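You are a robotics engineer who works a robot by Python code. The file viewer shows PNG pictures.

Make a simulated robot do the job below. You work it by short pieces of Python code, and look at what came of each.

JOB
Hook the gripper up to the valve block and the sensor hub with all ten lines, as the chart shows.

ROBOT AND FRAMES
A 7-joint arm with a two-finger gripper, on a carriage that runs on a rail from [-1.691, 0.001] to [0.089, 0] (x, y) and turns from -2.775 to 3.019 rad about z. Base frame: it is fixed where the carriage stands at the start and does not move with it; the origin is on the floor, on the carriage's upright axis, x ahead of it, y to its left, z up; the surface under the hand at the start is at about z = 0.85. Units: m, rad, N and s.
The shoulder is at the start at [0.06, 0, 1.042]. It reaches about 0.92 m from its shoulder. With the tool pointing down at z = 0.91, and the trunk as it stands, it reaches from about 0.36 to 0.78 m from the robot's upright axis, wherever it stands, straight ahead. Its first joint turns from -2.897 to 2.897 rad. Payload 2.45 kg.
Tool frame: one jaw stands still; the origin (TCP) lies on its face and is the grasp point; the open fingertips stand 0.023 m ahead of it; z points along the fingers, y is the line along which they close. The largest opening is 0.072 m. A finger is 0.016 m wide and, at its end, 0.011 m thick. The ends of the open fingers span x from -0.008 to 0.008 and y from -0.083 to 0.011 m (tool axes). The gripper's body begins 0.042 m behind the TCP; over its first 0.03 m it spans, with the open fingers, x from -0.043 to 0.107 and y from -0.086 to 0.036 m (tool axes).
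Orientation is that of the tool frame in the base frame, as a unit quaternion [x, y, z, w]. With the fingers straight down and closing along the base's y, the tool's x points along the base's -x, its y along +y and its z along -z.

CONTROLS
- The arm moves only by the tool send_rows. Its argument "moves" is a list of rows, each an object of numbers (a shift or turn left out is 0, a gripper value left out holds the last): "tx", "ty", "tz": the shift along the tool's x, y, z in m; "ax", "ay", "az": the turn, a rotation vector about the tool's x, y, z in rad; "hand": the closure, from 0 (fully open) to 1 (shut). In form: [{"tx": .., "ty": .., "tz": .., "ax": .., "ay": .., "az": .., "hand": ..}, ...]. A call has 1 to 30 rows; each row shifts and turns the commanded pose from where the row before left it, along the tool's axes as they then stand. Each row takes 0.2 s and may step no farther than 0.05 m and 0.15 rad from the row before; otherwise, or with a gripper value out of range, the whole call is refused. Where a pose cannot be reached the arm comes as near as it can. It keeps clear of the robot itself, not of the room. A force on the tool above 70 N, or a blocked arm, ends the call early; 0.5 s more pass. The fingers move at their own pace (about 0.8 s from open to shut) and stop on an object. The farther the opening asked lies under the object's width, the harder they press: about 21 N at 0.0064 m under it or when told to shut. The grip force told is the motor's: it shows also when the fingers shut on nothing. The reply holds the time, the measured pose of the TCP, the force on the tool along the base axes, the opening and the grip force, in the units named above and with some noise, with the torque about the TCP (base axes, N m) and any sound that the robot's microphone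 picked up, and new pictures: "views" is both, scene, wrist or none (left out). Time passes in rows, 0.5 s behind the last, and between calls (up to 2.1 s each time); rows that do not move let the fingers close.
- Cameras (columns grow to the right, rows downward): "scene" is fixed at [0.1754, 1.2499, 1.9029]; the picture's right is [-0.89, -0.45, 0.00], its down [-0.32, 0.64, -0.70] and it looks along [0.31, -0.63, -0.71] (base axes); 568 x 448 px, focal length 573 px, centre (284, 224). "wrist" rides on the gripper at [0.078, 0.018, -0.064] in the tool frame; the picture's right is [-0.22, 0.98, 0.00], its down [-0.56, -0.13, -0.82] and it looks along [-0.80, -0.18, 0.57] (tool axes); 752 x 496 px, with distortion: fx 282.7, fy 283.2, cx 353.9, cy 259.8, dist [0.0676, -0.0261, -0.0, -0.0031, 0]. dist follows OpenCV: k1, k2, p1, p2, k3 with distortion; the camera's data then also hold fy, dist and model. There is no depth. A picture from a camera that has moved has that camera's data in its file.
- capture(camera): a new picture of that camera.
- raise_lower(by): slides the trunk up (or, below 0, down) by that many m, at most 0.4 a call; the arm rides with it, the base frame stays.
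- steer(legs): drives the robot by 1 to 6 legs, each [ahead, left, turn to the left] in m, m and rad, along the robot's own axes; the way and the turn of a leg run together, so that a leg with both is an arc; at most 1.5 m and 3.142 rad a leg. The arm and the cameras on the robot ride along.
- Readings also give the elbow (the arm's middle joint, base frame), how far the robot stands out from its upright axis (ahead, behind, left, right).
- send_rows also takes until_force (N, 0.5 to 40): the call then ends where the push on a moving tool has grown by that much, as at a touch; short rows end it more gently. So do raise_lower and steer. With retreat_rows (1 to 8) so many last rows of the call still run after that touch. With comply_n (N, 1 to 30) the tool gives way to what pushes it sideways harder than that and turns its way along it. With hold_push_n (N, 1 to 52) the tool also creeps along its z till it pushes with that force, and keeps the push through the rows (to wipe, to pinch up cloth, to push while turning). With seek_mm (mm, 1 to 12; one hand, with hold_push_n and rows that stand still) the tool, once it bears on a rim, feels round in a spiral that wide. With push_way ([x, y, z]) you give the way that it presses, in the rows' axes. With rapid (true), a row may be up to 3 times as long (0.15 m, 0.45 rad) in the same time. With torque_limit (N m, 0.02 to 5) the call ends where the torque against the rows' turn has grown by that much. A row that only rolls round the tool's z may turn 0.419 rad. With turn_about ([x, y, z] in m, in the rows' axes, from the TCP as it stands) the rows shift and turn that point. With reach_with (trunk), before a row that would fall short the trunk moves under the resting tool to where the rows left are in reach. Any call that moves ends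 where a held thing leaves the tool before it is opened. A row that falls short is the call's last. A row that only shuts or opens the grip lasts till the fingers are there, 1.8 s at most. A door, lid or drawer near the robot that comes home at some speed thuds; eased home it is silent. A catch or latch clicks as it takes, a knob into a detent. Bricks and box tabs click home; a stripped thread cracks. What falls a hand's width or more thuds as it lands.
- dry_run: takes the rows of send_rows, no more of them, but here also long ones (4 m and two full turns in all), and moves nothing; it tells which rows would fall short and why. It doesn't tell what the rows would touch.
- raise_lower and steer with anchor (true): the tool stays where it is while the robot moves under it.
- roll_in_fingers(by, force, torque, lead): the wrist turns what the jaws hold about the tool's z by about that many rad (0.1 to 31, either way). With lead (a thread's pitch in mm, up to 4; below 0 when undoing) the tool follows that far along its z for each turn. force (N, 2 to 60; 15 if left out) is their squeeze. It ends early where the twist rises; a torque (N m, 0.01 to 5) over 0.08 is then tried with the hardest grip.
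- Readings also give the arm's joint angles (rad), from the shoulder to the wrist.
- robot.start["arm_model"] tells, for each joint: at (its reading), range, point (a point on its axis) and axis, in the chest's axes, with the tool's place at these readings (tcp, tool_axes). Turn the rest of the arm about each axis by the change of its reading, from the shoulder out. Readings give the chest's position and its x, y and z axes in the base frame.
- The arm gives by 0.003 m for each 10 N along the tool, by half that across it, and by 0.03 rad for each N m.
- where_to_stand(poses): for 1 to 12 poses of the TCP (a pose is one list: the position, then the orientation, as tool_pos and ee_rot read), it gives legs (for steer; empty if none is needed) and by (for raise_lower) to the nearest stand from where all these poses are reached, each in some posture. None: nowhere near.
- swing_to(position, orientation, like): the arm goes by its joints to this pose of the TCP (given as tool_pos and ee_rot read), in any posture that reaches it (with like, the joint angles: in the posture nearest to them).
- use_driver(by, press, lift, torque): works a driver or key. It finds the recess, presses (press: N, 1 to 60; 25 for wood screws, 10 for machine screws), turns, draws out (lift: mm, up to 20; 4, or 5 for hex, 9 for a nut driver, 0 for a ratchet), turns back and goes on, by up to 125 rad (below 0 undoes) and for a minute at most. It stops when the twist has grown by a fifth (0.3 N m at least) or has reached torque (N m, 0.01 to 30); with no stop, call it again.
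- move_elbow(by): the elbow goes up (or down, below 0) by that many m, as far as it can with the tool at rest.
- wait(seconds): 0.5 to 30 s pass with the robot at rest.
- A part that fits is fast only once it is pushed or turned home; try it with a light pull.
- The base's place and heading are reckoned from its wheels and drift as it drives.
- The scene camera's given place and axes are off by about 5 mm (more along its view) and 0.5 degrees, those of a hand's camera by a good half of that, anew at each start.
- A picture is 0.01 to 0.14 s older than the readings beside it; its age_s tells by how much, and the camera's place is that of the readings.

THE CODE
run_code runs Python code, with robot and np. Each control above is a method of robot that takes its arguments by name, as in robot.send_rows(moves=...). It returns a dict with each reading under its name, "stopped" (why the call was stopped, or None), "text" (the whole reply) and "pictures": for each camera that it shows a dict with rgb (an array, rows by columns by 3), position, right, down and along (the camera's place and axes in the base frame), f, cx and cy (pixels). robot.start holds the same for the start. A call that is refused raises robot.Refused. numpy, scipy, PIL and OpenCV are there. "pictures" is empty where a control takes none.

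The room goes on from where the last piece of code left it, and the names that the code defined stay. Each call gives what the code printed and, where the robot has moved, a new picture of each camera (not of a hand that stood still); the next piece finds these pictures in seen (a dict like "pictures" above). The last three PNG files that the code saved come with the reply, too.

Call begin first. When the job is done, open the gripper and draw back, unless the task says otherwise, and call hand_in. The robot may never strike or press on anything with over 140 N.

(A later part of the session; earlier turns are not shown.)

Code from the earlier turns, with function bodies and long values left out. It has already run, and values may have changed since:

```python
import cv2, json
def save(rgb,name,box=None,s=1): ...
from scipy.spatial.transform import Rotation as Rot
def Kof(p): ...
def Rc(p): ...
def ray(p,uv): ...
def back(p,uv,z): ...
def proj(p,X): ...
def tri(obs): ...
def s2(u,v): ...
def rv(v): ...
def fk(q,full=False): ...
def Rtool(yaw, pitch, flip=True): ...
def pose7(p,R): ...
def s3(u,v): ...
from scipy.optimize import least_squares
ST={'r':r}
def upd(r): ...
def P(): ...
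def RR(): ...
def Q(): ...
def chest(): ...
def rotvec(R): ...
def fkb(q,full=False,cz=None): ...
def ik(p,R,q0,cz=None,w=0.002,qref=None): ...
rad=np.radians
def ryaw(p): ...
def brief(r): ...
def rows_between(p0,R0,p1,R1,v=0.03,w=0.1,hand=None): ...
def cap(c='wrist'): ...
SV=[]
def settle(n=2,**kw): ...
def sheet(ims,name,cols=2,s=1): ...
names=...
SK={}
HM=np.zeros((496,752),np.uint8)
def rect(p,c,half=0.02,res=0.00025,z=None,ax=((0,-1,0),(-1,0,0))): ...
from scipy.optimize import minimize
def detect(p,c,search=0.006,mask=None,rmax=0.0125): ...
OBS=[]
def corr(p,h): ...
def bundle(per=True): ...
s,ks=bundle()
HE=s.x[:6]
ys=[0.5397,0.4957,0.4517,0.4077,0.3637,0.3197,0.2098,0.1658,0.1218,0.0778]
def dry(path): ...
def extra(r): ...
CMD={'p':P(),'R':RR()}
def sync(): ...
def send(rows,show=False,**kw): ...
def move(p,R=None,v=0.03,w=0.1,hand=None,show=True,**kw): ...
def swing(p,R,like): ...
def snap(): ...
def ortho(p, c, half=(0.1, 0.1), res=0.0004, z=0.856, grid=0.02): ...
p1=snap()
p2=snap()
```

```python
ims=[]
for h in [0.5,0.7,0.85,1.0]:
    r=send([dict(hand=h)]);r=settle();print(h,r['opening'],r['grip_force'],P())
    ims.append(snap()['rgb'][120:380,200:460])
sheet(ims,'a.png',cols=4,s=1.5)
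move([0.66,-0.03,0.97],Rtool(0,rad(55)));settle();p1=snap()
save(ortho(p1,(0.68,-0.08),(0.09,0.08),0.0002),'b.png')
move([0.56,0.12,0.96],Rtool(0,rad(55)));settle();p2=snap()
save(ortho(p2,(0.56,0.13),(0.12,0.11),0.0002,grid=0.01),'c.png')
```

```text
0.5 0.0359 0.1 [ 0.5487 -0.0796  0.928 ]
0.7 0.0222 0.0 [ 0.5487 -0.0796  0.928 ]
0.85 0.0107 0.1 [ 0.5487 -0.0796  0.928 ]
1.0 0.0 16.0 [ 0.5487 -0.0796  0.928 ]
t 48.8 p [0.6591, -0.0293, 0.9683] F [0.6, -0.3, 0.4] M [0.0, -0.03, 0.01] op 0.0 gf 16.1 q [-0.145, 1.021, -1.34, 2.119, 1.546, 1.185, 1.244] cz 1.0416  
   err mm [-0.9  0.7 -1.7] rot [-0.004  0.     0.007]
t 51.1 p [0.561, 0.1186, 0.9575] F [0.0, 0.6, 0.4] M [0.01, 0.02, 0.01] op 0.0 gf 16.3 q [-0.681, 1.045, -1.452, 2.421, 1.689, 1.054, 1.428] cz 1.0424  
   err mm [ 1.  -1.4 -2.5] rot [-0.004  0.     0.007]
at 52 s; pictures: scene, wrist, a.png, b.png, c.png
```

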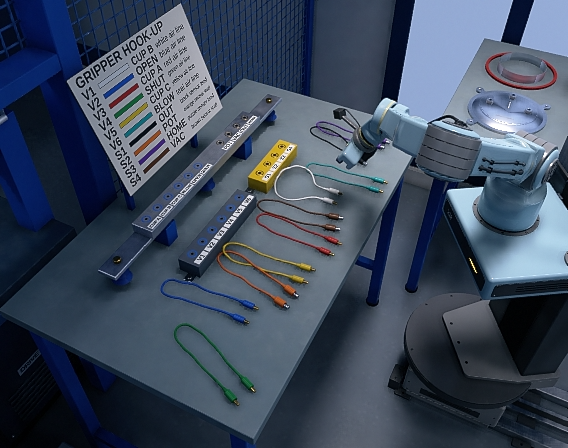

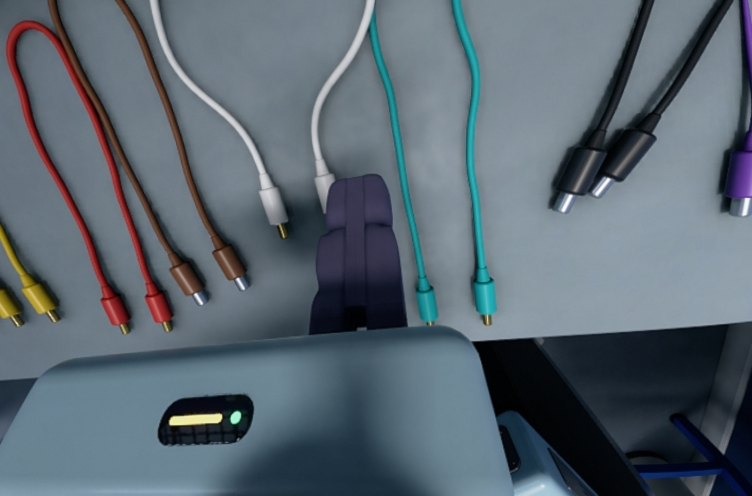

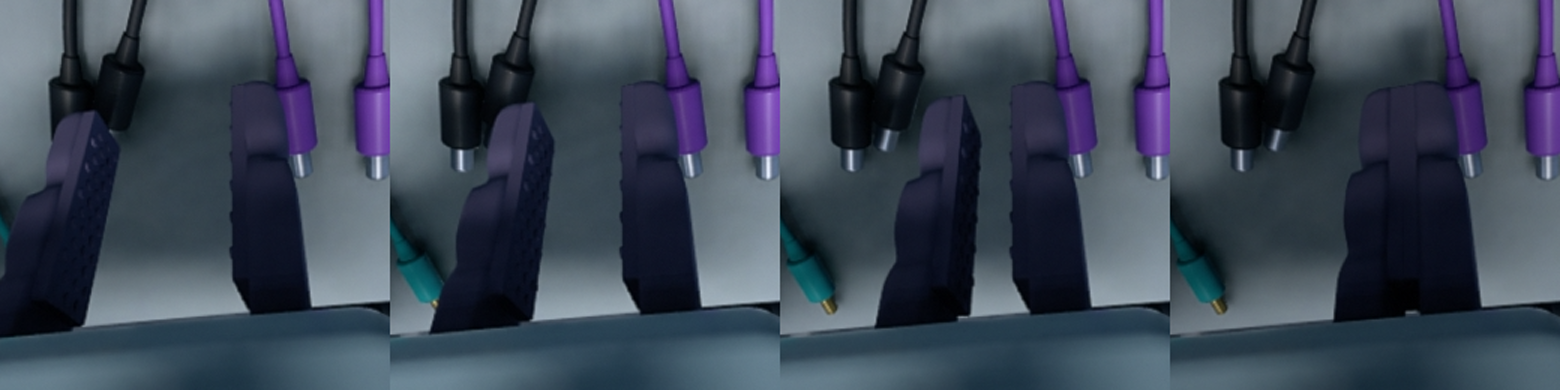

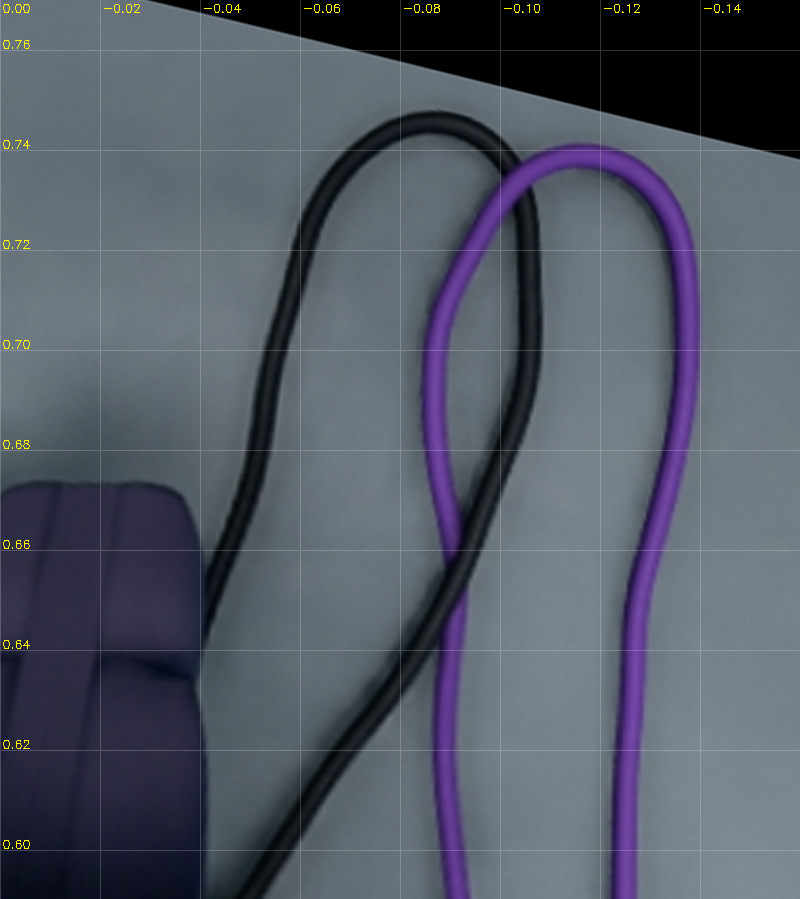

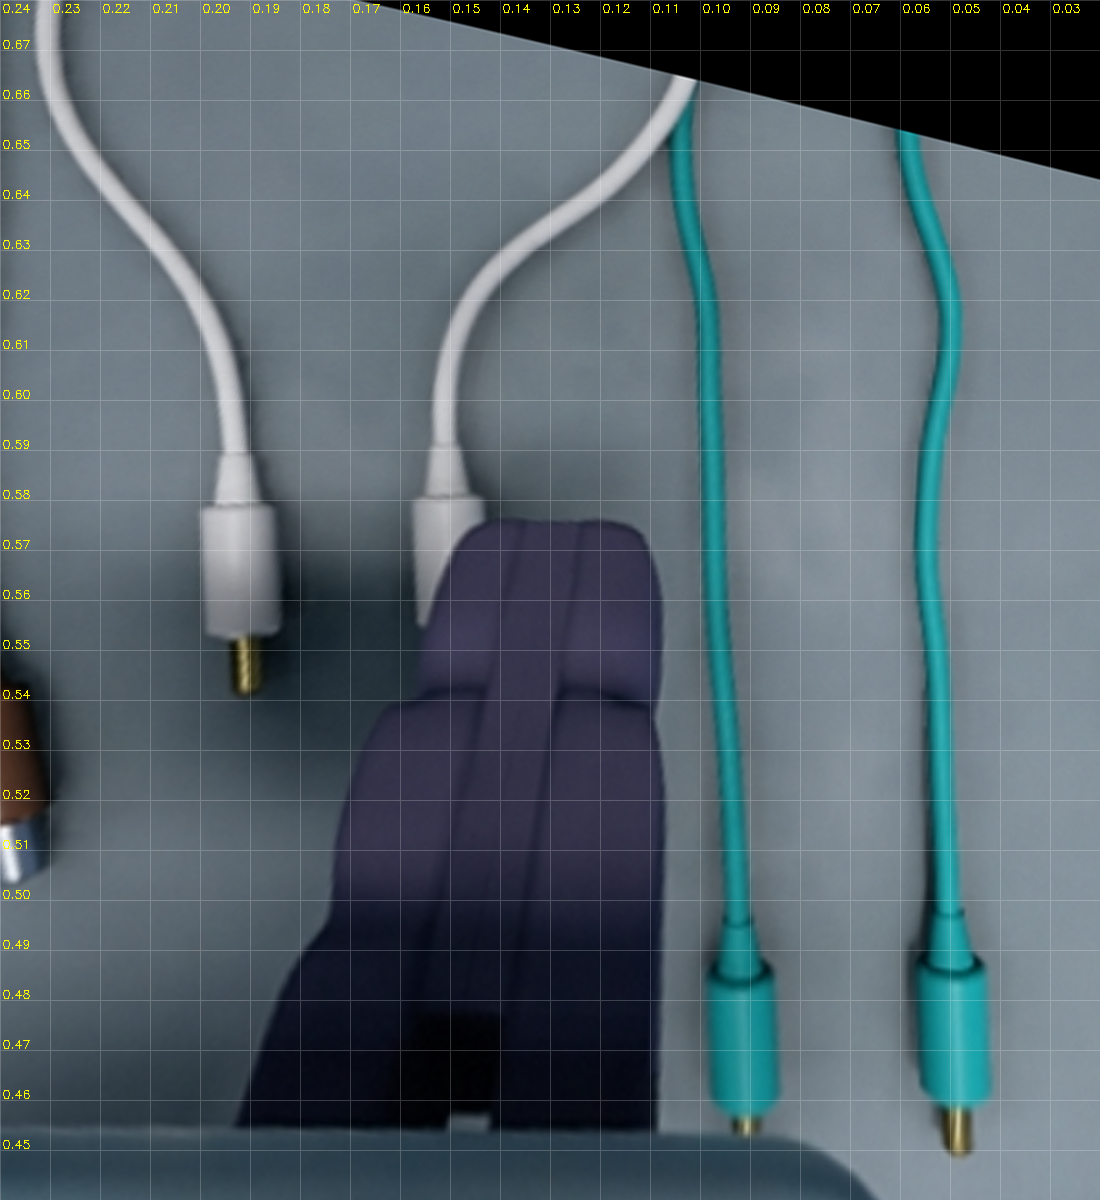

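```python
ZT=0.8492
def goto(p,R=None,v=0.03,w=0.1,hand=None,tol=0.0005,it=2,show=True):
    R=CMD['R'] if R is None else R;p=np.array(p,float)
    r=move(p,R,v,w,hand,show=False)
    if r['stopped']: return r
    for i in range(it):
        e=p-P();a=rotvec(RR().T@R)
        if np.linalg.norm(e)<tol and np.linalg.norm(a)<0.005: break
        if np.linalg.norm(e)>0.012 or np.linalg.norm(a)>0.06: print('BIG ERROR',e,a);break
        r=move(CMD['p']+e,CMD['R']@rv(a),show=False)
        if r['stopped']: return r
    CMD['p']=p.copy();CMD['R']=R.copy()
    if show: brief(r);print('   err mm',((P()-p)*1000).round(1),'rot',rotvec(R.T@RR()).round(3))
    return r
DIM={'s':(0.008,0.0044),'a':(0.007,0.003)}
def circ(c,d,r,n=40):
    a=np.cross(d,[0.13,0.21,0.97] if abs(d[2])<0.8 else [1,0,0]);a/=np.linalg.norm(a);b=np.cross(d,a);t=np.arange(n)*2*np.pi/n
    return c+r*(np.cos(t)[:,None]*a+np.sin(t)[:,None]*b)
def hulls(p,c,d,kind):
    # c body centre, d unit vector toward the tip
    r,rp=DIM[kind];out=[]
    for (s0,r0,s1,r1) in [(-0.013,r,0.013,r),(0.013,rp,0.025,rp),(-0.023,0.003,-0.013,0.0045)]:
        uv=proj(p,np.r_[circ(c+s0*d,d,r0),circ(c+s1*d,d,r1)]).astype(np.float32)
        out.append(cv2.convexHull(uv)[:,0,:])
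    return out
def inside(h,pts):
    e=np.roll(h,-1,0)-h;cr=e[None,:,0]*(pts[:,None,1]-h[None,:,1])-e[None,:,1]*(pts[:,None,0]-h[None,:,0])
    return (cr>=0).all(1)|(cr<=0).all(1)
def contour(hs,n=(70,24,20)):
    Ps=[];Ns=[]
    for i,h in enumerate(hs):
        hh=np.r_[h,h[:1]];L=np.r_[0,np.cumsum(np.linalg.norm(np.diff(hh,axis=0),axis=1))]
        s=(np.arange(n[i])+.5)/n[i]*L[-1];k=np.clip(np.searchsorted(L,s)-1,0,len(h)-1)
        e=hh[k+1]-hh[k];ln=np.linalg.norm(e,axis=1,keepdims=True)+1e-9;e=e/ln
        pt=hh[k]+e*(s-L[k])[:,None];nr=np.c_[e[:,1],-e[:,0]]
        keep=np.ones(len(pt),bool)
        for j,h2 in enumerate(hs):
            if j!=i: keep&=~inside(h2,pt)
        Ps.append(pt[keep]);Ns.append(nr[keep])
    return np.concatenate(Ps),np.concatenate(Ns)
def prep(p,sig=0.8):
    im=cv2.cvtColor(p['rgb'].astype(np.float32)/255,cv2.COLOR_RGB2Lab);im=cv2.GaussianBlur(im,(0,0),sig)
    return im
def samp(im,pt): return cv2.remap(im,pt[:,0].astype(np.float32)[None],pt[:,1].astype(np.float32)[None],cv2.INTER_LINEAR)[0]
def escore(p,im,c,d,kind,dl=1.0,mask=None):
    pt,nr=contour(hulls(p,c,d,kind))
    g=np.linalg.norm(samp(im,pt+dl*nr)-samp(im,pt-dl*nr),axis=1)
    g=np.minimum(g,30)**0.7
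    if mask is not None:
        m=samp(mask.astype(np.float32),pt)<0.3
        return (g*m).sum()/max(m.sum(),20)
    return g.mean()
def tdir(psi): return -np.array([np.cos(psi),np.sin(psi),0])
def fit_table(p,x,y,psi,kind,rng=0.003,z=None):
    z=ZT+DIM[kind][0] if z is None else z
    im=prep(p,1.2);best=[]
    for dx in np.linspace(-rng,rng,5):
        for dy in np.linspace(-rng,rng,7):
            for da in (-0.1,0,0.1):
                best.append((-escore(p,im,np.array([x+dx,y+dy,z]),tdir(psi+da),kind,1.5),x+dx,y+dy,psi+da))
    b=np.array(min(best)[1:]);im=prep(p,0.7);sc=np.array([0.001,0.001,0.04])
    o=minimize(lambda u:-escore(p,im,np.r_[b[:2]+u[:2]*sc[:2],z],tdir(b[2]+u[2]*sc[2]),kind),np.zeros(3),method='Nelder-Mead',options=dict(xatol=0.02,fatol=1e-3,initial_simplex=np.r_[np.zeros((1,3)),np.eye(3)*0.7]))
    b=b+o.x*sc
    return np.array([b[0],b[1],z]),b[2],-o.fun
def overlay(p,items,ctr=None,half=70,s=5,pts=(),segs=()):
    ctr=proj(p,items[0][0]) if ctr is None else ctr
    x0=int(np.clip(ctr[0]-half,0,752-2*half));y0=int(np.clip(ctr[1]-half,0,496-2*half))
    im=cv2.resize(p['rgb'][y0:y0+2*half,x0:x0+2*half],None,fx=s,fy=s,interpolation=cv2.INTER_CUBIC)
    im=(255*(im/255.)**0.75).astype(np.uint8)
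    T=lambda uv:((np.array(uv)-[x0,y0]+.5)*s-.5)
    for c,d,kind in items:
        pt,nr=contour(hulls(p,c,d,kind))
        for u in T(pt): cv2.circle(im,(int(round(u[0])),int(round(u[1]))),1,(255,255,0),-1)
    for X in pts:
        u=T(proj(p,X));cv2.drawMarker(im,(int(round(u[0])),int(round(u[1]))),(255,0,0),cv2.MARKER_CROSS,10,1)
    for S in segs:
        cv2.polylines(im,[T(proj(p,S)).round().astype(np.int32)],True,(0,255,0),1)
    return im
def H(op): return float(np.clip(1-op/0.0722,0,1))
goto([0.585,-0.075,0.92],Rtool(rad(-20),rad(80)),hand=H(0.03));p1=snap()
fits=[fit_table(p1,*a,'s') for a in [(0.552,-0.005,rad(-22)),(0.556,-0.025,rad(-33)),(0.535,-0.094,0),(0.529,-0.125,0)]]
for f in fits: print(f[0],np.degrees(f[1]),f[2])
save(overlay(p1,[(f[0],tdir(f[1]),'s') for f in fits],ctr=proj(p1,[0.55,-0.06,0.857]),half=170,s=3),'a.png')
```

```text
t 54.3 p [0.5855, -0.0756, 0.9192] F [0.2, -0.3, 0.1] M [0.02, 0.03, 0.03] op 0.03 gf 0.1 q [-0.045, 1.061, -1.309, 2.105, 1.063, 1.192, 1.754] cz 1.0409  
   err mm [ 0.5 -0.6 -0.8] rot [-0.003  0.001 -0.004]
[ 0.5528 -0.0066  0.8572] -24.24337009782519 3.4288434982299805
[ 0.5575 -0.0278  0.8572] -32.932474909388674 3.03951358795166
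[ 0.5361 -0.0937  0.8572] 0.9367680504198609 8.309403419494629
[ 0.5305 -0.1246  0.8572] -0.7935252206224417 8.145421028137207
at 54 s; pictures: scene, wrist, a.png
```

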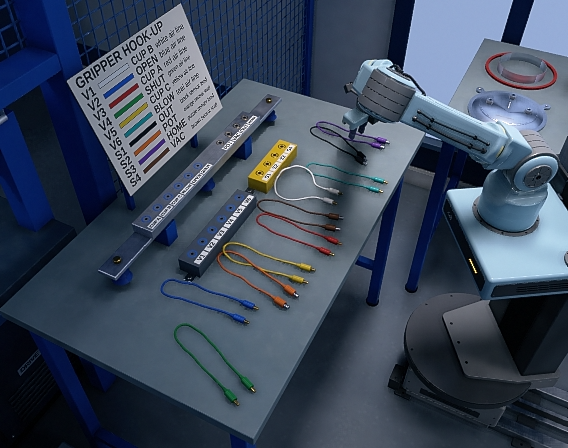

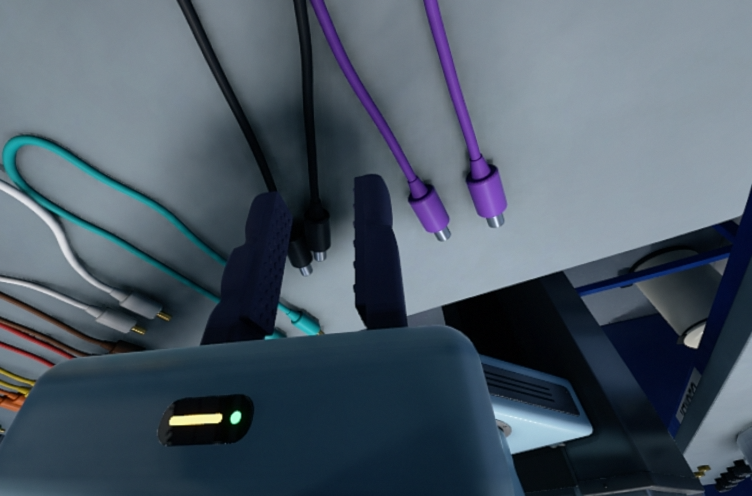

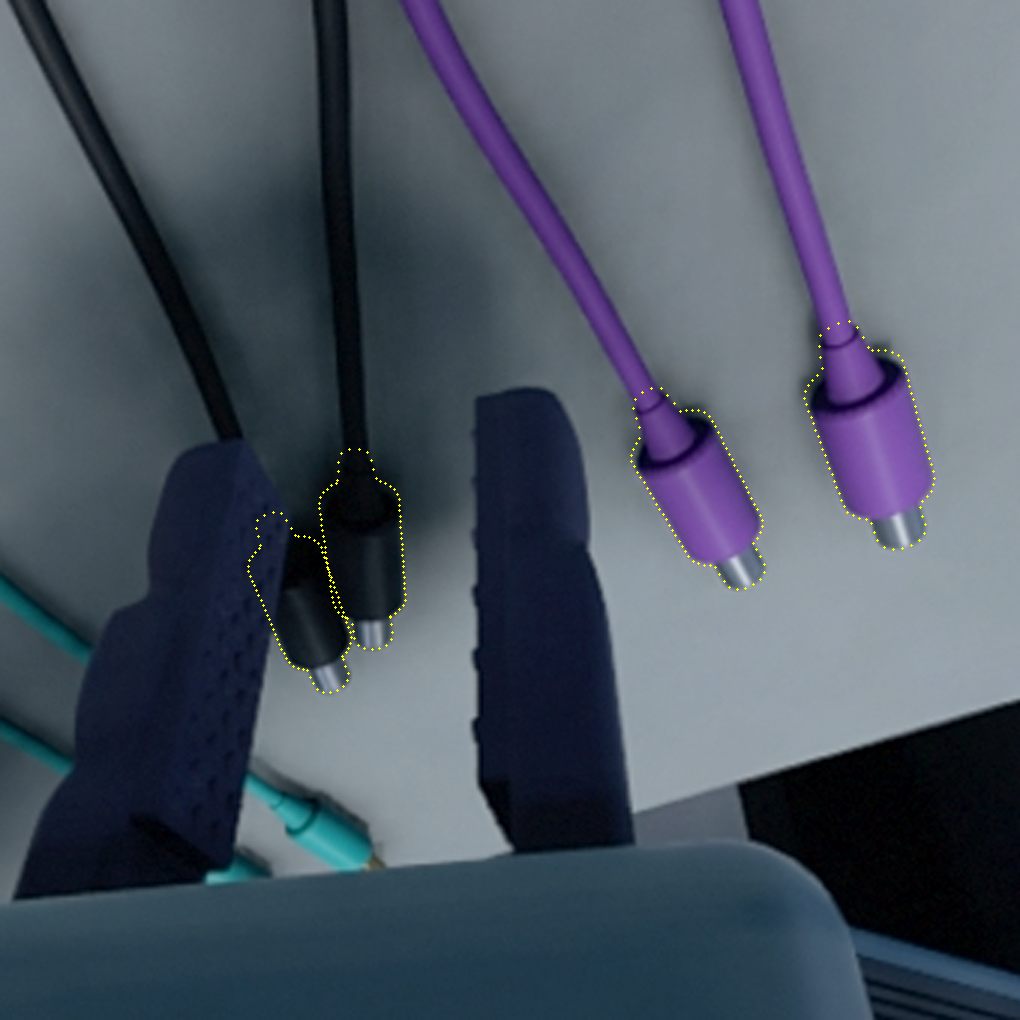

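```python
c,psi,_=fits[1]
R=Rtool(psi,rad(90));g=c-0.026*tdir(psi)
tp=g+R[:,1]*0.0062
goto([tp[0],tp[1],ZT+0.023+0.02],R,hand=H(0.0125));p1=snap()
def foot(tp,R,op,dz=0.023):
    return [np.array([tp+R@[x,y,dz] for x,y in [(-.008,a),(.008,a),(.008,b),(-.008,b)]]) for a,b in [(0,0.011),(-op,-op-0.011)]]
save(overlay(p1,[(c,tdir(psi),'s')],segs=foot(np.r_[tp[:2],ZT+0.023],R,0.0125)+foot(P(),RR(),0.0125),half=110,s=4),'a.png')
r=move([tp[0],tp[1],ZT+0.023-0.004],R,v=0.002,until_force=3)
```

```text
t 56.4 p [0.576, -0.0471, 0.8916] F [0.2, 1.2, -0.3] M [-0.02, 0.0, -0.02] op 0.012 gf 0.1 q [-0.056, 1.138, -1.276, 2.053, 0.915, 1.333, 2.058] cz 1.0409  
   err mm [ 0.   0.1 -0.6] rot [-0.002 -0.001 -0.003]
   >> stopped in row 12: the force on the tool changed by as much as was asked; the commanded pose now lies on the row's line, as far along as the tool got
t 59.2 p [0.577, -0.048, 0.8743] F [0.9, 0.1, 0.3] M [-0.01, 0.0, -0.01] op 0.012 gf 0.1 q [-0.044, 1.168, -1.25, 2.053, 0.96, 1.318, 2.046] cz 1.0408 STOP: stopped in row 12: the force on the tool changed by as much as was asked; the commanded pose now lies on the row's line, as far along as the tool got
t 59.2 p [0.577, -0.048, 0.8743] F [0.9, 0.1, 0.3] M [-0.01, 0.0, -0.01] op 0.012 gf 0.1 q [-0.044, 1.168, -1.25, 2.053, 0.96, 1.318, 2.046] cz 1.0408 STOP: stopped in row 12: the force on the tool changed by as much as was asked; the commanded pose now lies on the row's line, as far along as the tool got
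   err mm [ 1.  -0.8  6.1] rot [-0.002 -0.001 -0.003]
at 59 s; pictures: scene, wrist, a.png
```

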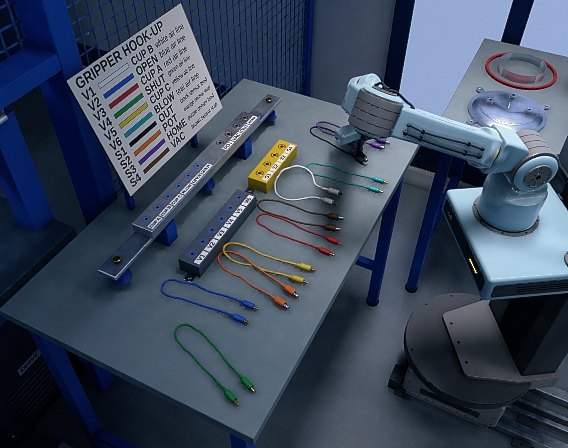

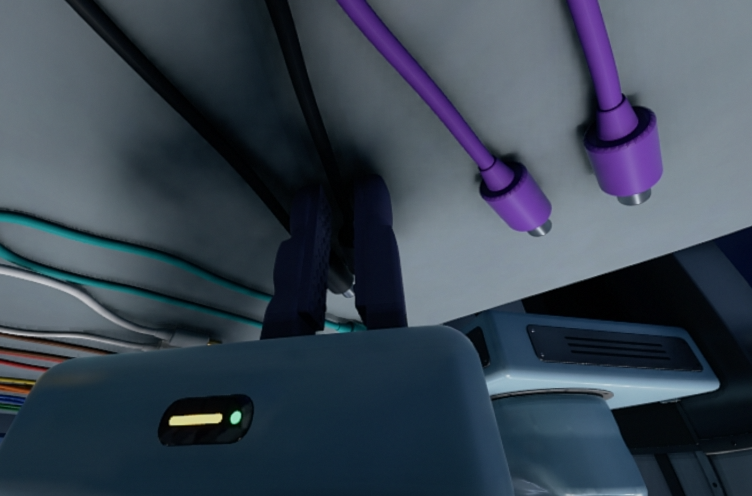

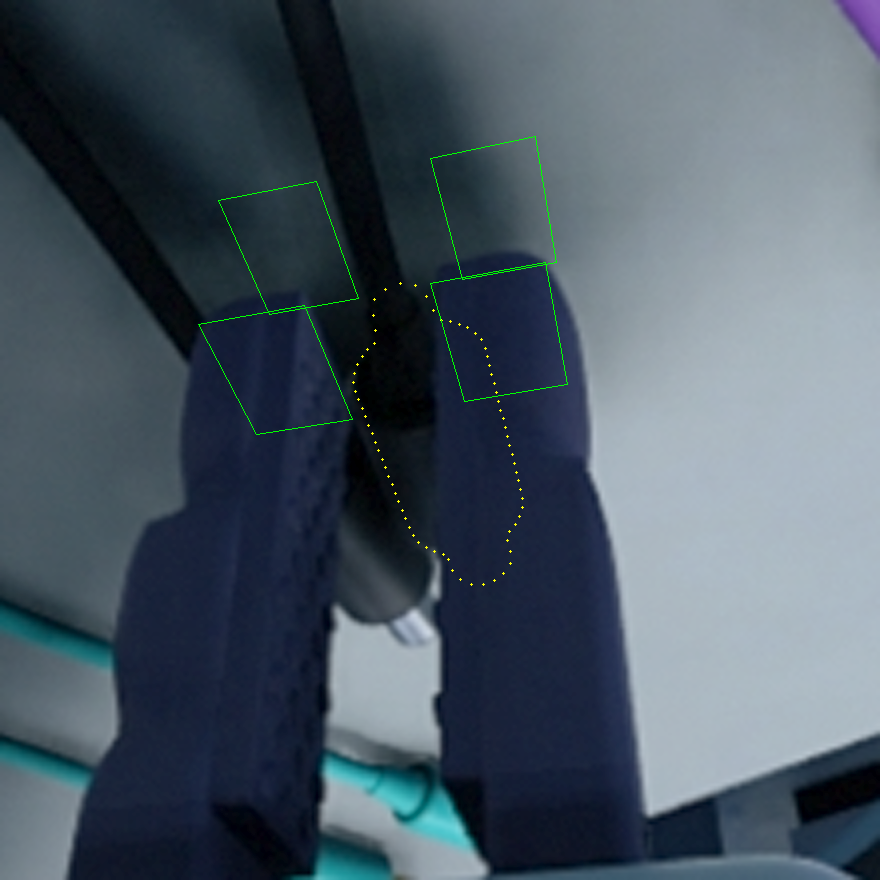

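```python
r=send([dict(hand=1.0)],show=True)
move(CMD['p']+[0,0,0.035],v=0.008)
def scn(box=(140,80,440,420),s=3,name='s.png'):
    p=cap('scene');save(p['rgb'],name,box,s);return p
scn((280,90,420,200),6);
```

```text
t 59.7 p [0.577, -0.0479, 0.8743] F [-0.2, -0.5, -0.1] M [-0.02, 0.02, 0.01] op 0.0069 gf 20.6 q [-0.044, 1.168, -1.25, 2.053, 0.96, 1.318, 2.044] cz 1.0409  
t 61.0 p [0.5775, -0.0479, 0.9088] F [-0.4, -0.8, 0.1] M [0.0, 0.02, 0.02] op 0.0063 gf 20.1 q [-0.065, 1.105, -1.3, 2.044, 0.862, 1.347, 2.079] cz 1.0409  
   err mm [ 0.5  0.1 -0.5] rot [ 0.    -0.     0.002]
at 61 s; pictures: scene, wrist, s.png
```

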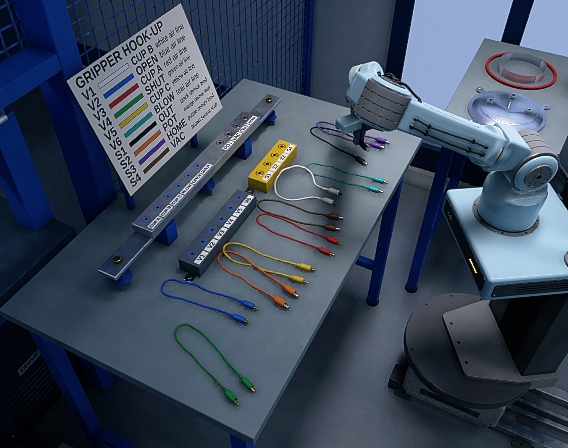

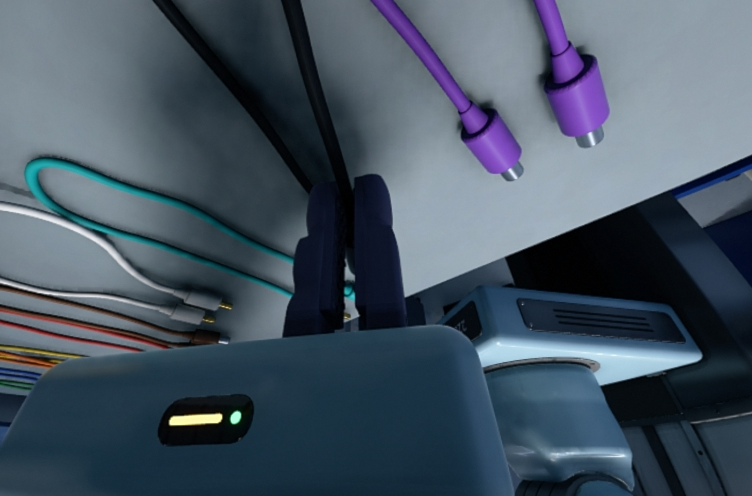

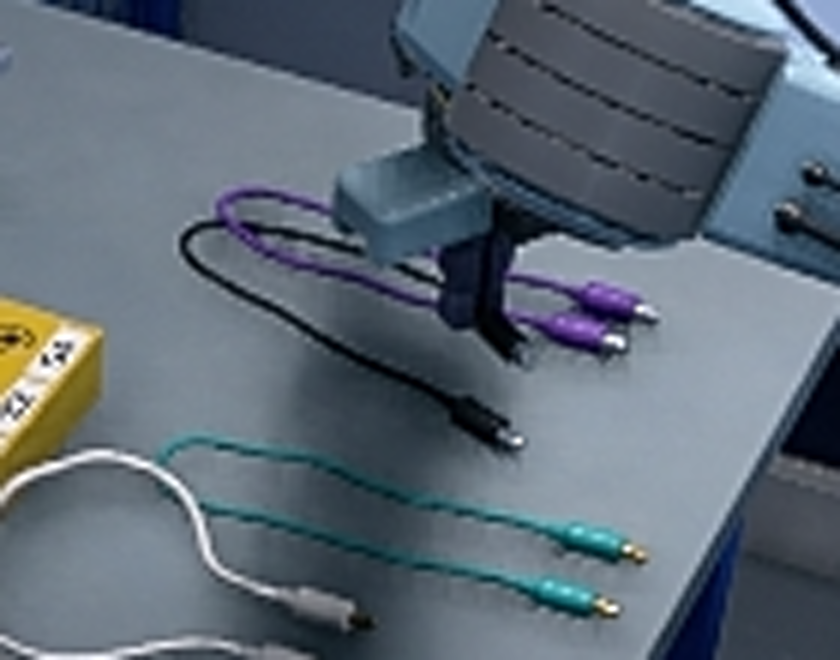

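```python
R=Rtool(0,rad(90))
move([0.592,-0.113,0.909],R,v=0.015)
move([0.607,-0.113,0.877],R,v=0.005,until_force=4)
r=send([dict(hand=H(0.013))],show=True)
move(CMD['p']+[0,0,0.04],v=0.01)
goto([0.62,-0.06,0.99],Rtool(0,rad(50)),hand=H(0.03));p1=snap()
save(ortho(p1,(0.63,-0.07),(0.14,0.12),0.0003),'a.png')
```

```text
t 62.7 p [0.5923, -0.1146, 0.9088] F [-0.2, 0.3, -0.1] M [-0.05, 0.05, 0.0] op 0.0063 gf 21.1 q [0.152, 1.014, -1.152, 1.943, 0.803, 1.208, 1.541] cz 1.0409  
   err mm [ 0.3 -1.6 -0.2] rot [-0.002  0.008 -0.   ]
t 64.7 p [0.6082, -0.114, 0.8757] F [0.3, 0.2, -0.1] M [0.03, 0.03, 0.0] op 0.0063 gf 21.3 q [0.18, 1.084, -1.105, 1.894, 0.869, 1.19, 1.55] cz 1.0409  
   err mm [ 1.2 -1.  -1.3] rot [-0.002  0.008  0.002]
t 65.5 p [0.6081, -0.1139, 0.8758] F [0.2, -0.3, 0.2] M [-0.01, -0.01, 0.01] op 0.0128 gf 0.1 q [0.18, 1.084, -1.105, 1.895, 0.869, 1.19, 1.55] cz 1.0409  
t 66.9 p [0.6063, -0.1144, 0.9176] F [0.0, -0.3, -0.1] M [0.0, -0.04, 0.01] op 0.0128 gf 0.0 q [0.159, 1.016, -1.154, 1.885, 0.763, 1.241, 1.583] cz 1.0409  
   err mm [-0.7 -1.4  0.6] rot [0.    0.008 0.002]
t 69.7 p [0.6189, -0.0595, 0.9903] F [0.4, -0.4, -0.2] M [-0.02, 0.02, 0.01] op 0.0298 gf 0.1 q [-0.052, 0.777, -1.215, 2.262, 1.679, 1.033, 0.972] cz 1.0411  
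   err mm [-1.1  0.5  0.3] rot [ 0.005  0.002 -0.002]
at 70 s; pictures: scene, wrist, a.png
```

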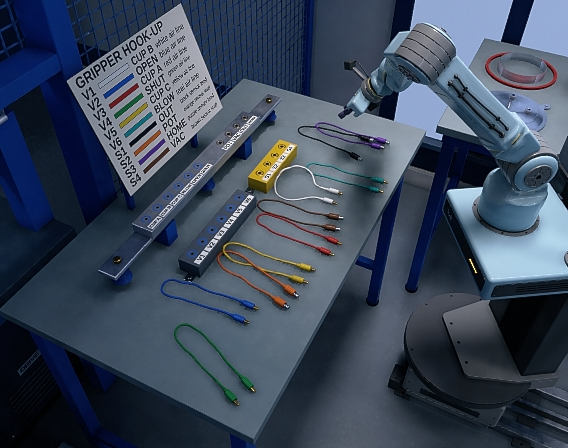

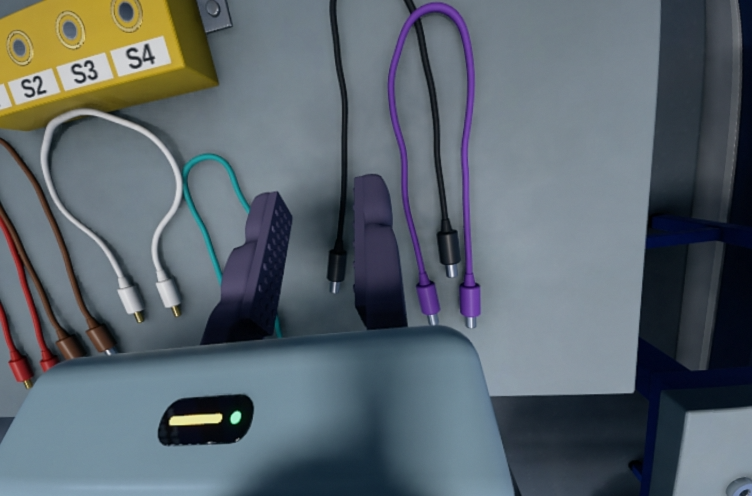

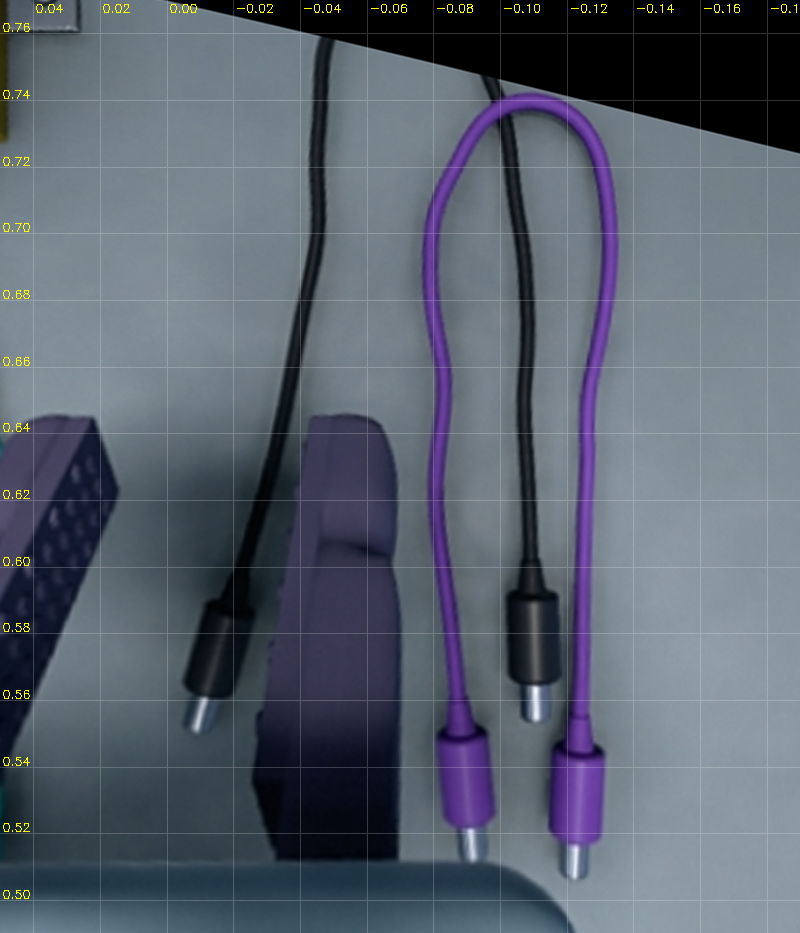

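```python
ZT=0.8500
G={}
def grasp_pose(c,psi,kind,al,gap,s=-0.001,clear=0.0007):
    # s: grip point along the plug (toward tip +) at the finger's centre line
    r=DIM[kind][0];R=Rtool(psi,rad(90+al))
    low=0.0236*np.cos(rad(al))+0.008*abs(np.sin(rad(al)))
    zp=(low+clear-r)/np.cos(rad(al))
    tp=np.array([c[0],c[1],ZT+r])+s*tdir(psi)-zp*R[:,2]+(r+gap)*R[:,1]
    return tp,R,zp
def hover(x,y,psi,kind,al=15,gap=0.002,op=None,h=0.03,rng=0.003,via=True):
    r=DIM[kind][0];op=2*r+gap+0.003 if op is None else op
    tp,R,zp=grasp_pose([x,y],psi,kind,al,gap)
    goto(tp+[0,0,h]+R[:,1]*0.014,R,hand=H(0.045),it=1,show=False)
    p=snap();c,ps,sc=fit_table(p,x,y,psi,kind,rng)
    print('fit',c,np.degrees(ps).round(1),'score',round(sc,2),'shift',((c[:2]-[x,y])*1000).round(1),'q',Q())
    tp,R,zp=grasp_pose(c,ps,kind,al,gap)
    G.update(c=c,psi=ps,kind=kind,al=al,gap=gap,op=op,tp=tp,R=R,zp=zp)
    save(overlay(p,[(c,tdir(ps),kind)],segs=foot(tp,R,op),half=90,s=5),'a.png')
f=fit_table(p1,0.532,-0.123,0,'s');print(f)
move([0.56,-0.12,0.95],Rtool(0,rad(85)),show=False)
hover(f[0][0],f[0][1],f[1],'s')
```

```text
(array([ 0.534 , -0.1225,  0.858 ]), np.float64(-0.042468924725202445), np.float64(8.673474311828613))
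fit [ 0.5324 -0.1233  0.858 ] -3.0 score 6.94 shift [-1.7 -0.8] q [ 0.234  1.045 -1.15   1.92   0.501  1.33   1.599]
at 73 s; pictures: scene, wrist, a.png
```

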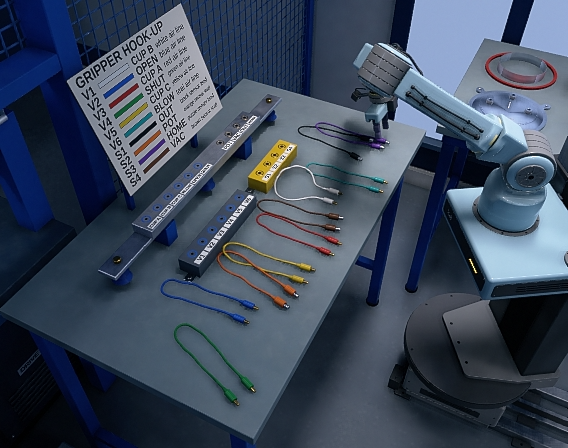

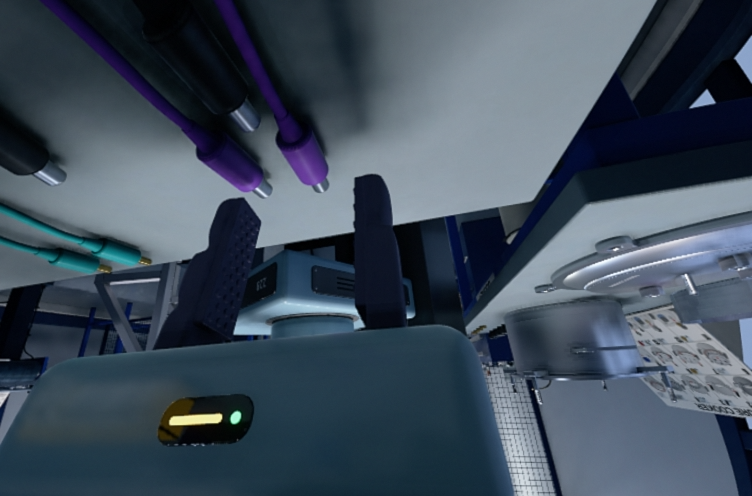

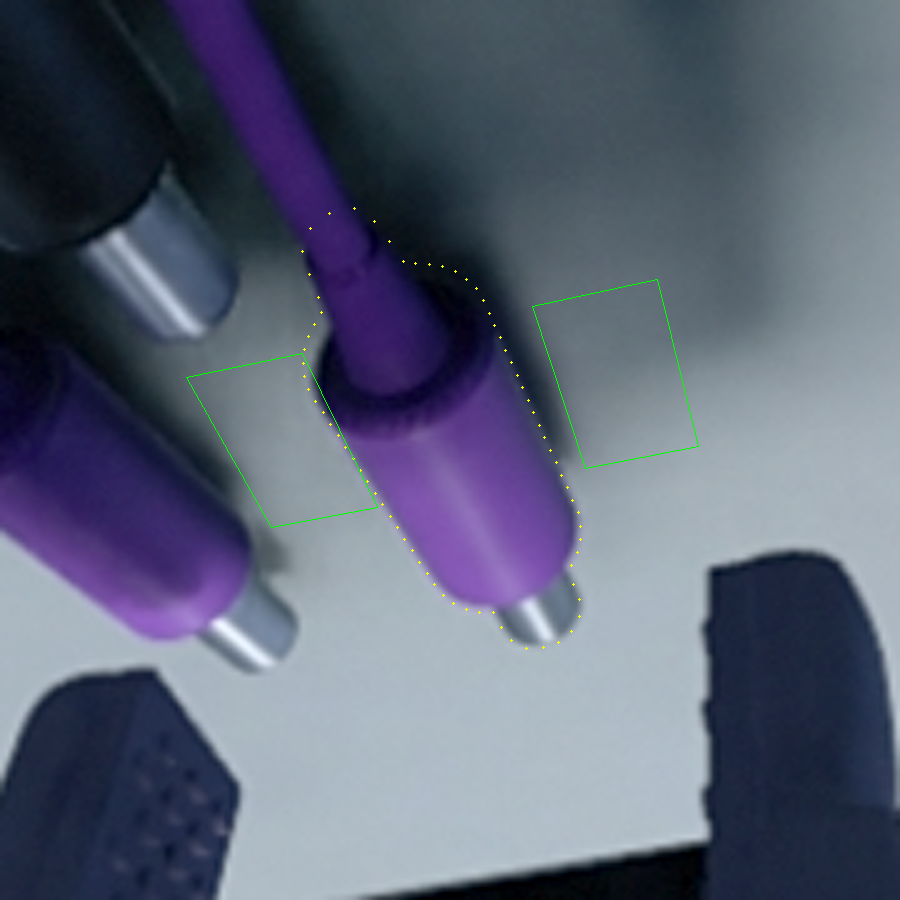

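```python
def grab(lift=0.03,touch=True):
    tp,R=G['tp'],G['R']
    goto(tp+[0,0,0.02],R,hand=H(G['op']),v=0.015,it=2,show=False)
    r=move(tp+[0,0,-0.003],R,v=0.003,until_force=2.5,show=False)
    print('touch dz mm',round((P()[2]-tp[2])*1000,1),'xy err',((P()-tp)[:2]*1000).round(1))
    if P()[2]-tp[2]>0.0035: print('EARLY CONTACT');return False
    G['pre']=snap()
    if P()[2]-tp[2]<0.0: move(CMD['p']+[0,0,0.0005],show=False)
    r=send([dict(hand=1.0)],show=True)
    G['Tg']=(P(),RR());G['post']=snap()
    move(CMD['p']+[0,0,lift],v=0.008)
    return True
grab()
p=snap()
def held_pred():
    r=DIM[G['kind']][0];al=rad(G['al'])
    c=G['Tg'][1].T@(G['c']-G['Tg'][0]);c[1]=-ST['r']['opening']/2
    d=G['Tg'][1].T@tdir(G['psi']);d[1]=0;d/=np.linalg.norm(d)
    return c,d
ch,dh=held_pred();print(ch,dh)
def W(p,c,d): return p['tp']+p['tR']@c,p['tR']@d
sheet([overlay(G['pre'],[(G['c'],tdir(G['psi']),'s')],half=60,s=5),overlay(G['post'],[(*W(G['post'],ch,dh),'s')],half=60,s=5),overlay(p,[(*W(p,ch,dh),'s')],half=60,s=5)],'a.png',cols=3)
```

```text
>> stopped in row 8: the force on the tool changed by as much as was asked; the commanded pose now lies on the row's line, as far along as the tool got
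t 77.6 p [0.5375, -0.1337, 0.8742] F [0.8, 0.1, 0.2] M [-0.02, -0.03, -0.01] op 0.0208 gf 0.1 q [0.222, 1.093, -1.114, 1.948, 0.595, 1.285, 1.607] cz 1.041 STOP: stopped in row 8: the force on the tool changed by as much as was asked; the commanded pose now lies on the row's line, as far along as the tool got
touch dz mm -1.4 xy err [-0.  -0.1]
t 78.5 p [0.5375, -0.1338, 0.8742] F [1.4, 0.6, 0.8] M [0.02, -0.05, 0.02] op 0.0148 gf 21.4 q [0.222, 1.093, -1.114, 1.948, 0.595, 1.285, 1.607] cz 1.041  
t 79.7 p [0.5363, -0.1331, 0.9046] F [-0.2, 0.1, 0.3] M [-0.03, -0.03, -0.01] op 0.0148 gf 21.6 q [0.204, 1.038, -1.152, 1.944, 0.518, 1.328, 1.62] cz 1.041  
   err mm [-1.2  0.6 -0.1] rot [0. 0. 0.]
[-0.0015 -0.0074  0.0171] [-0.9682  0.      0.25  ]
at 80 s; pictures: scene, wrist, a.png
```

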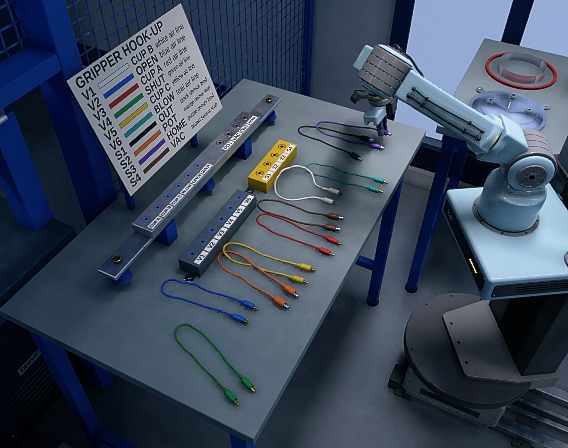

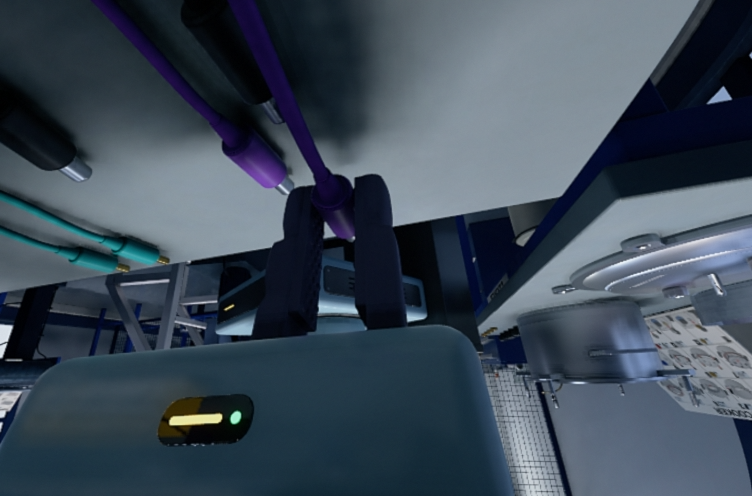

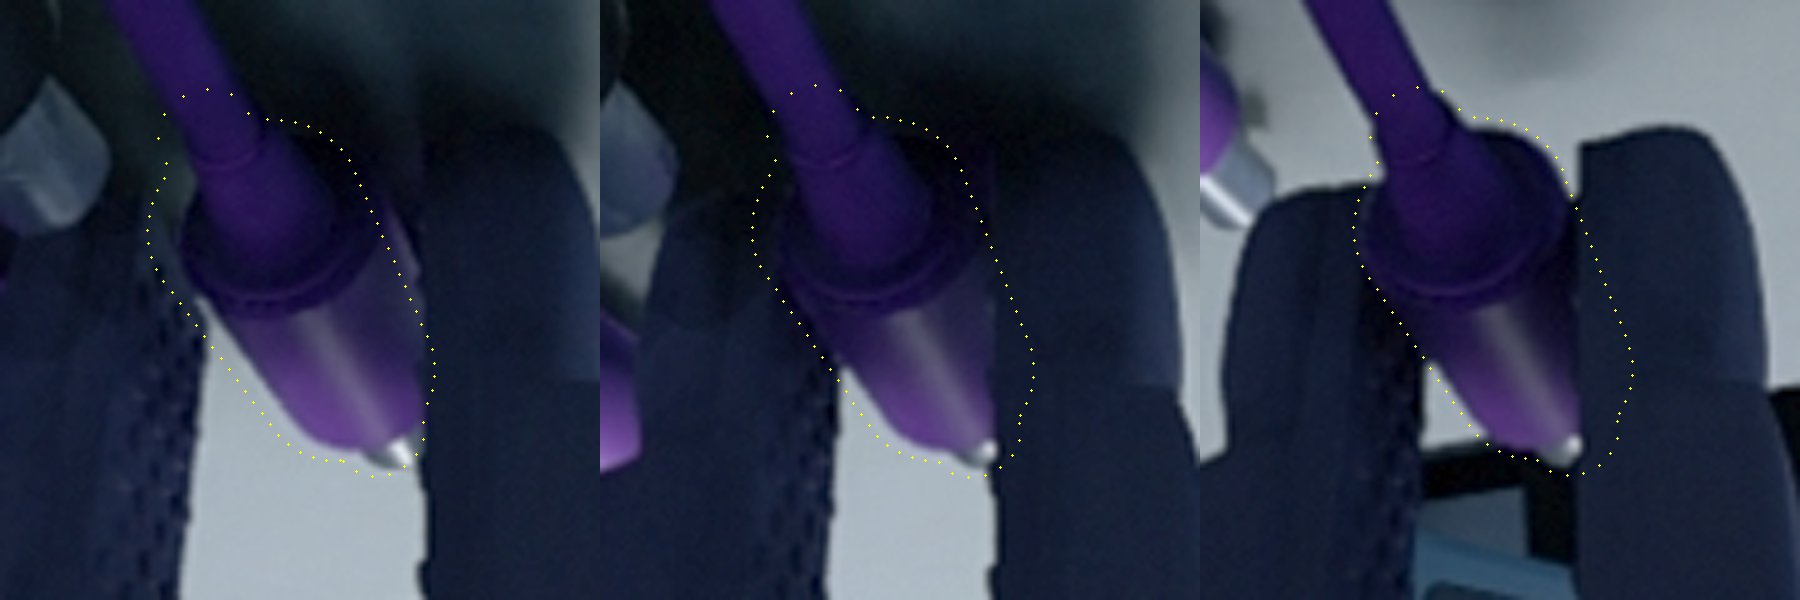

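```python
DIM['s']=(0.0075,0.0042)
def scb(box=(230,60,440,240)):
    return cap('scene')['rgb'][box[1]:box[3],box[0]:box[2]]
ims=[]
move([0.60,-0.11,0.97],Rtool(0,rad(75)),v=0.02,w=0.08);ims.append(scb())
move([0.68,-0.06,1.02],Rtool(0,rad(45)),v=0.02,w=0.08);ims.append(scb())
move([0.76,0.0,1.04],Rtool(0.05,rad(15)),v=0.02,w=0.08);ims.append(scb())
sheet(ims,'a.png',cols=3,s=2.8)
```

```text
t 81.5 p [0.6002, -0.1101, 0.9715] F [0.0, -0.3, -0.1] M [-0.01, 0.01, 0.01] op 0.0148 gf 20.9 q [0.101, 0.831, -1.194, 2.037, 0.972, 1.082, 1.456] cz 1.041  
   err mm [ 0.2 -0.1  1.5] rot [-0.002 -0.005 -0.002]
t 83.6 p [0.6788, -0.0602, 1.0203] F [-0.4, -0.1, 0.5] M [-0.06, 0.05, 0.02] op 0.0148 gf 20.7 q [-0.017, 0.775, -1.171, 2.091, 1.696, 0.963, 1.1] cz 1.0411  
   err mm [-1.2 -0.2  0.3] rot [-0.001  0.     0.002]
t 85.6 p [0.7598, 0.0007, 1.0383] F [-0.1, 0.2, -0.5] M [0.0, -0.03, -0.02] op 0.0148 gf 20.9 q [-0.098, 0.986, -1.154, 2.039, 2.367, 1.271, 0.695] cz 1.0408  
   err mm [-0.2  0.7 -1.7] rot [-0.003 -0.001  0.003]
at 86 s; pictures: scene, wrist, a.png
```

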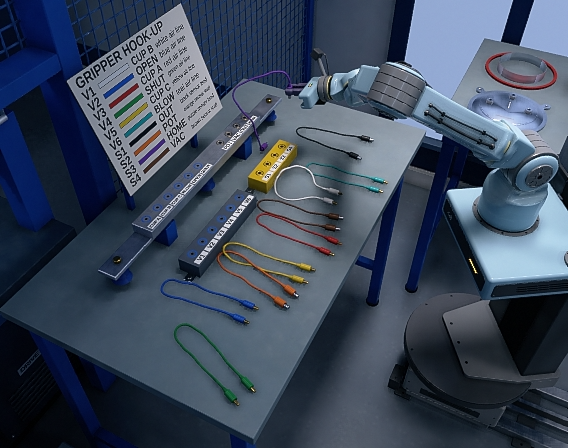

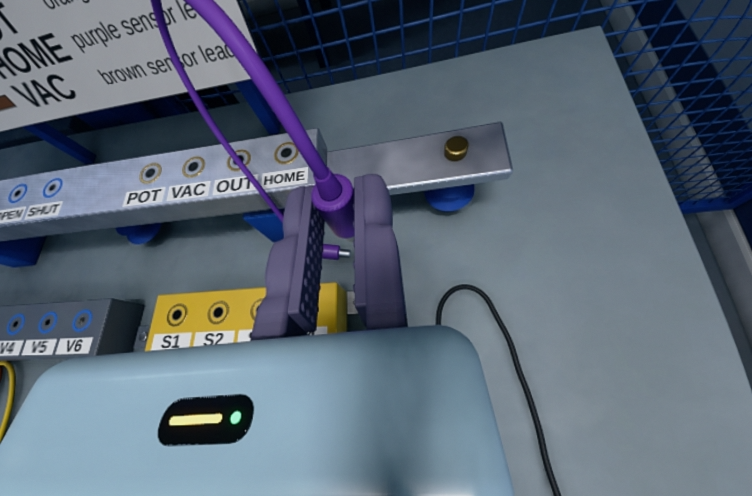

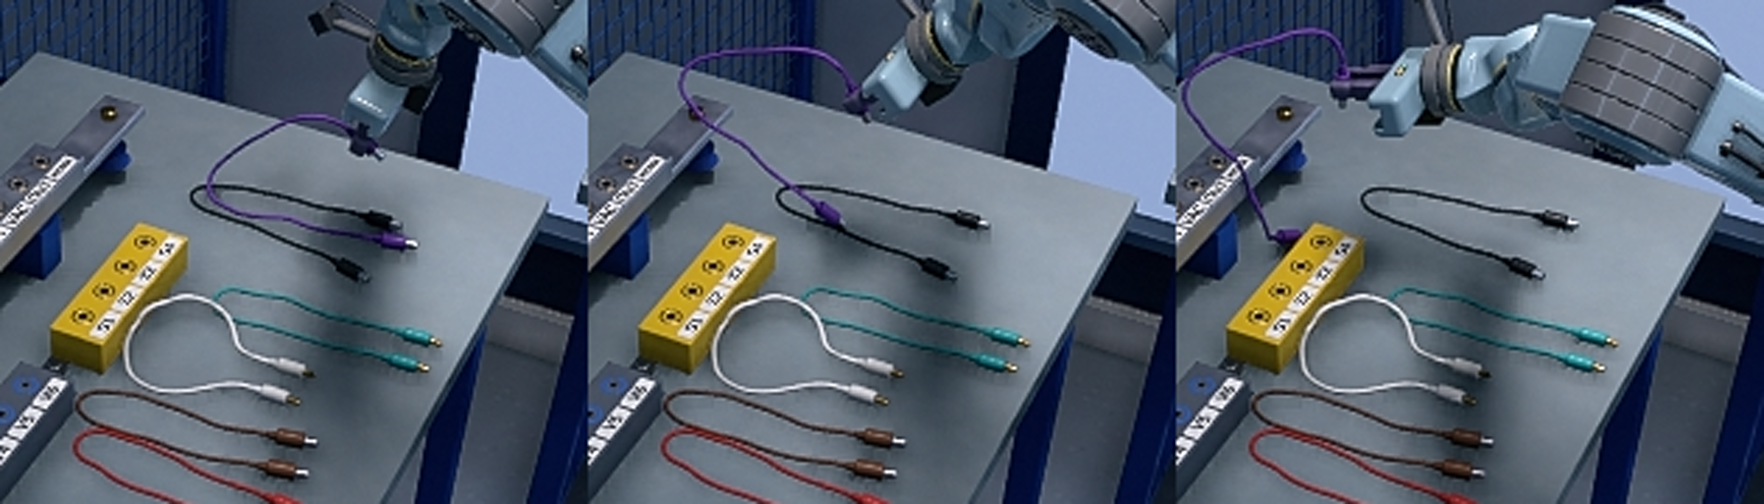

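```python
ims=[];B=(190,0,400,200)
p=snap();s=cap('scene');print(tri([(p,(343,253)),(s,(268,146))]))
move([0.74,0.0,1.10],Rtool(0.05,rad(15)),v=0.015);ims.append(scb(B))
move([0.70,0.02,1.16],Rtool(0.05,rad(15)),v=0.015);r=upd(robot.wait(seconds=2));ims.append(scb(B))
p=snap();s=cap('scene')
sheet(ims,'a.png',cols=2,s=3.5)
```

```text
(array([0.83  , 0.0546, 0.845 ]), [array([0.1, 0.4]), array([-0.2, -0.1])])
t 89.6 p [0.7419, 0.0012, 1.099] F [0.5, 0.0, 0.8] M [-0.02, 0.03, 0.04] op 0.0148 gf 20.7 q [-0.161, 0.841, -1.234, 2.07, 2.262, 1.185, 0.742] cz 1.042  
   err mm [ 1.9  1.2 -1. ] rot [ 0.    -0.004  0.002]
t 91.3 p [0.7015, 0.0183, 1.1618] F [-0.6, 0.0, 0.3] M [-0.03, 0.01, -0.02] op 0.0148 gf 21.1 q [-0.344, 0.665, -1.372, 2.138, 2.187, 1.04, 0.794] cz 1.042  
   err mm [ 1.5 -1.7  1.8] rot [-0.003 -0.004  0.003]
at 93 s; pictures: scene, wrist, a.png
```

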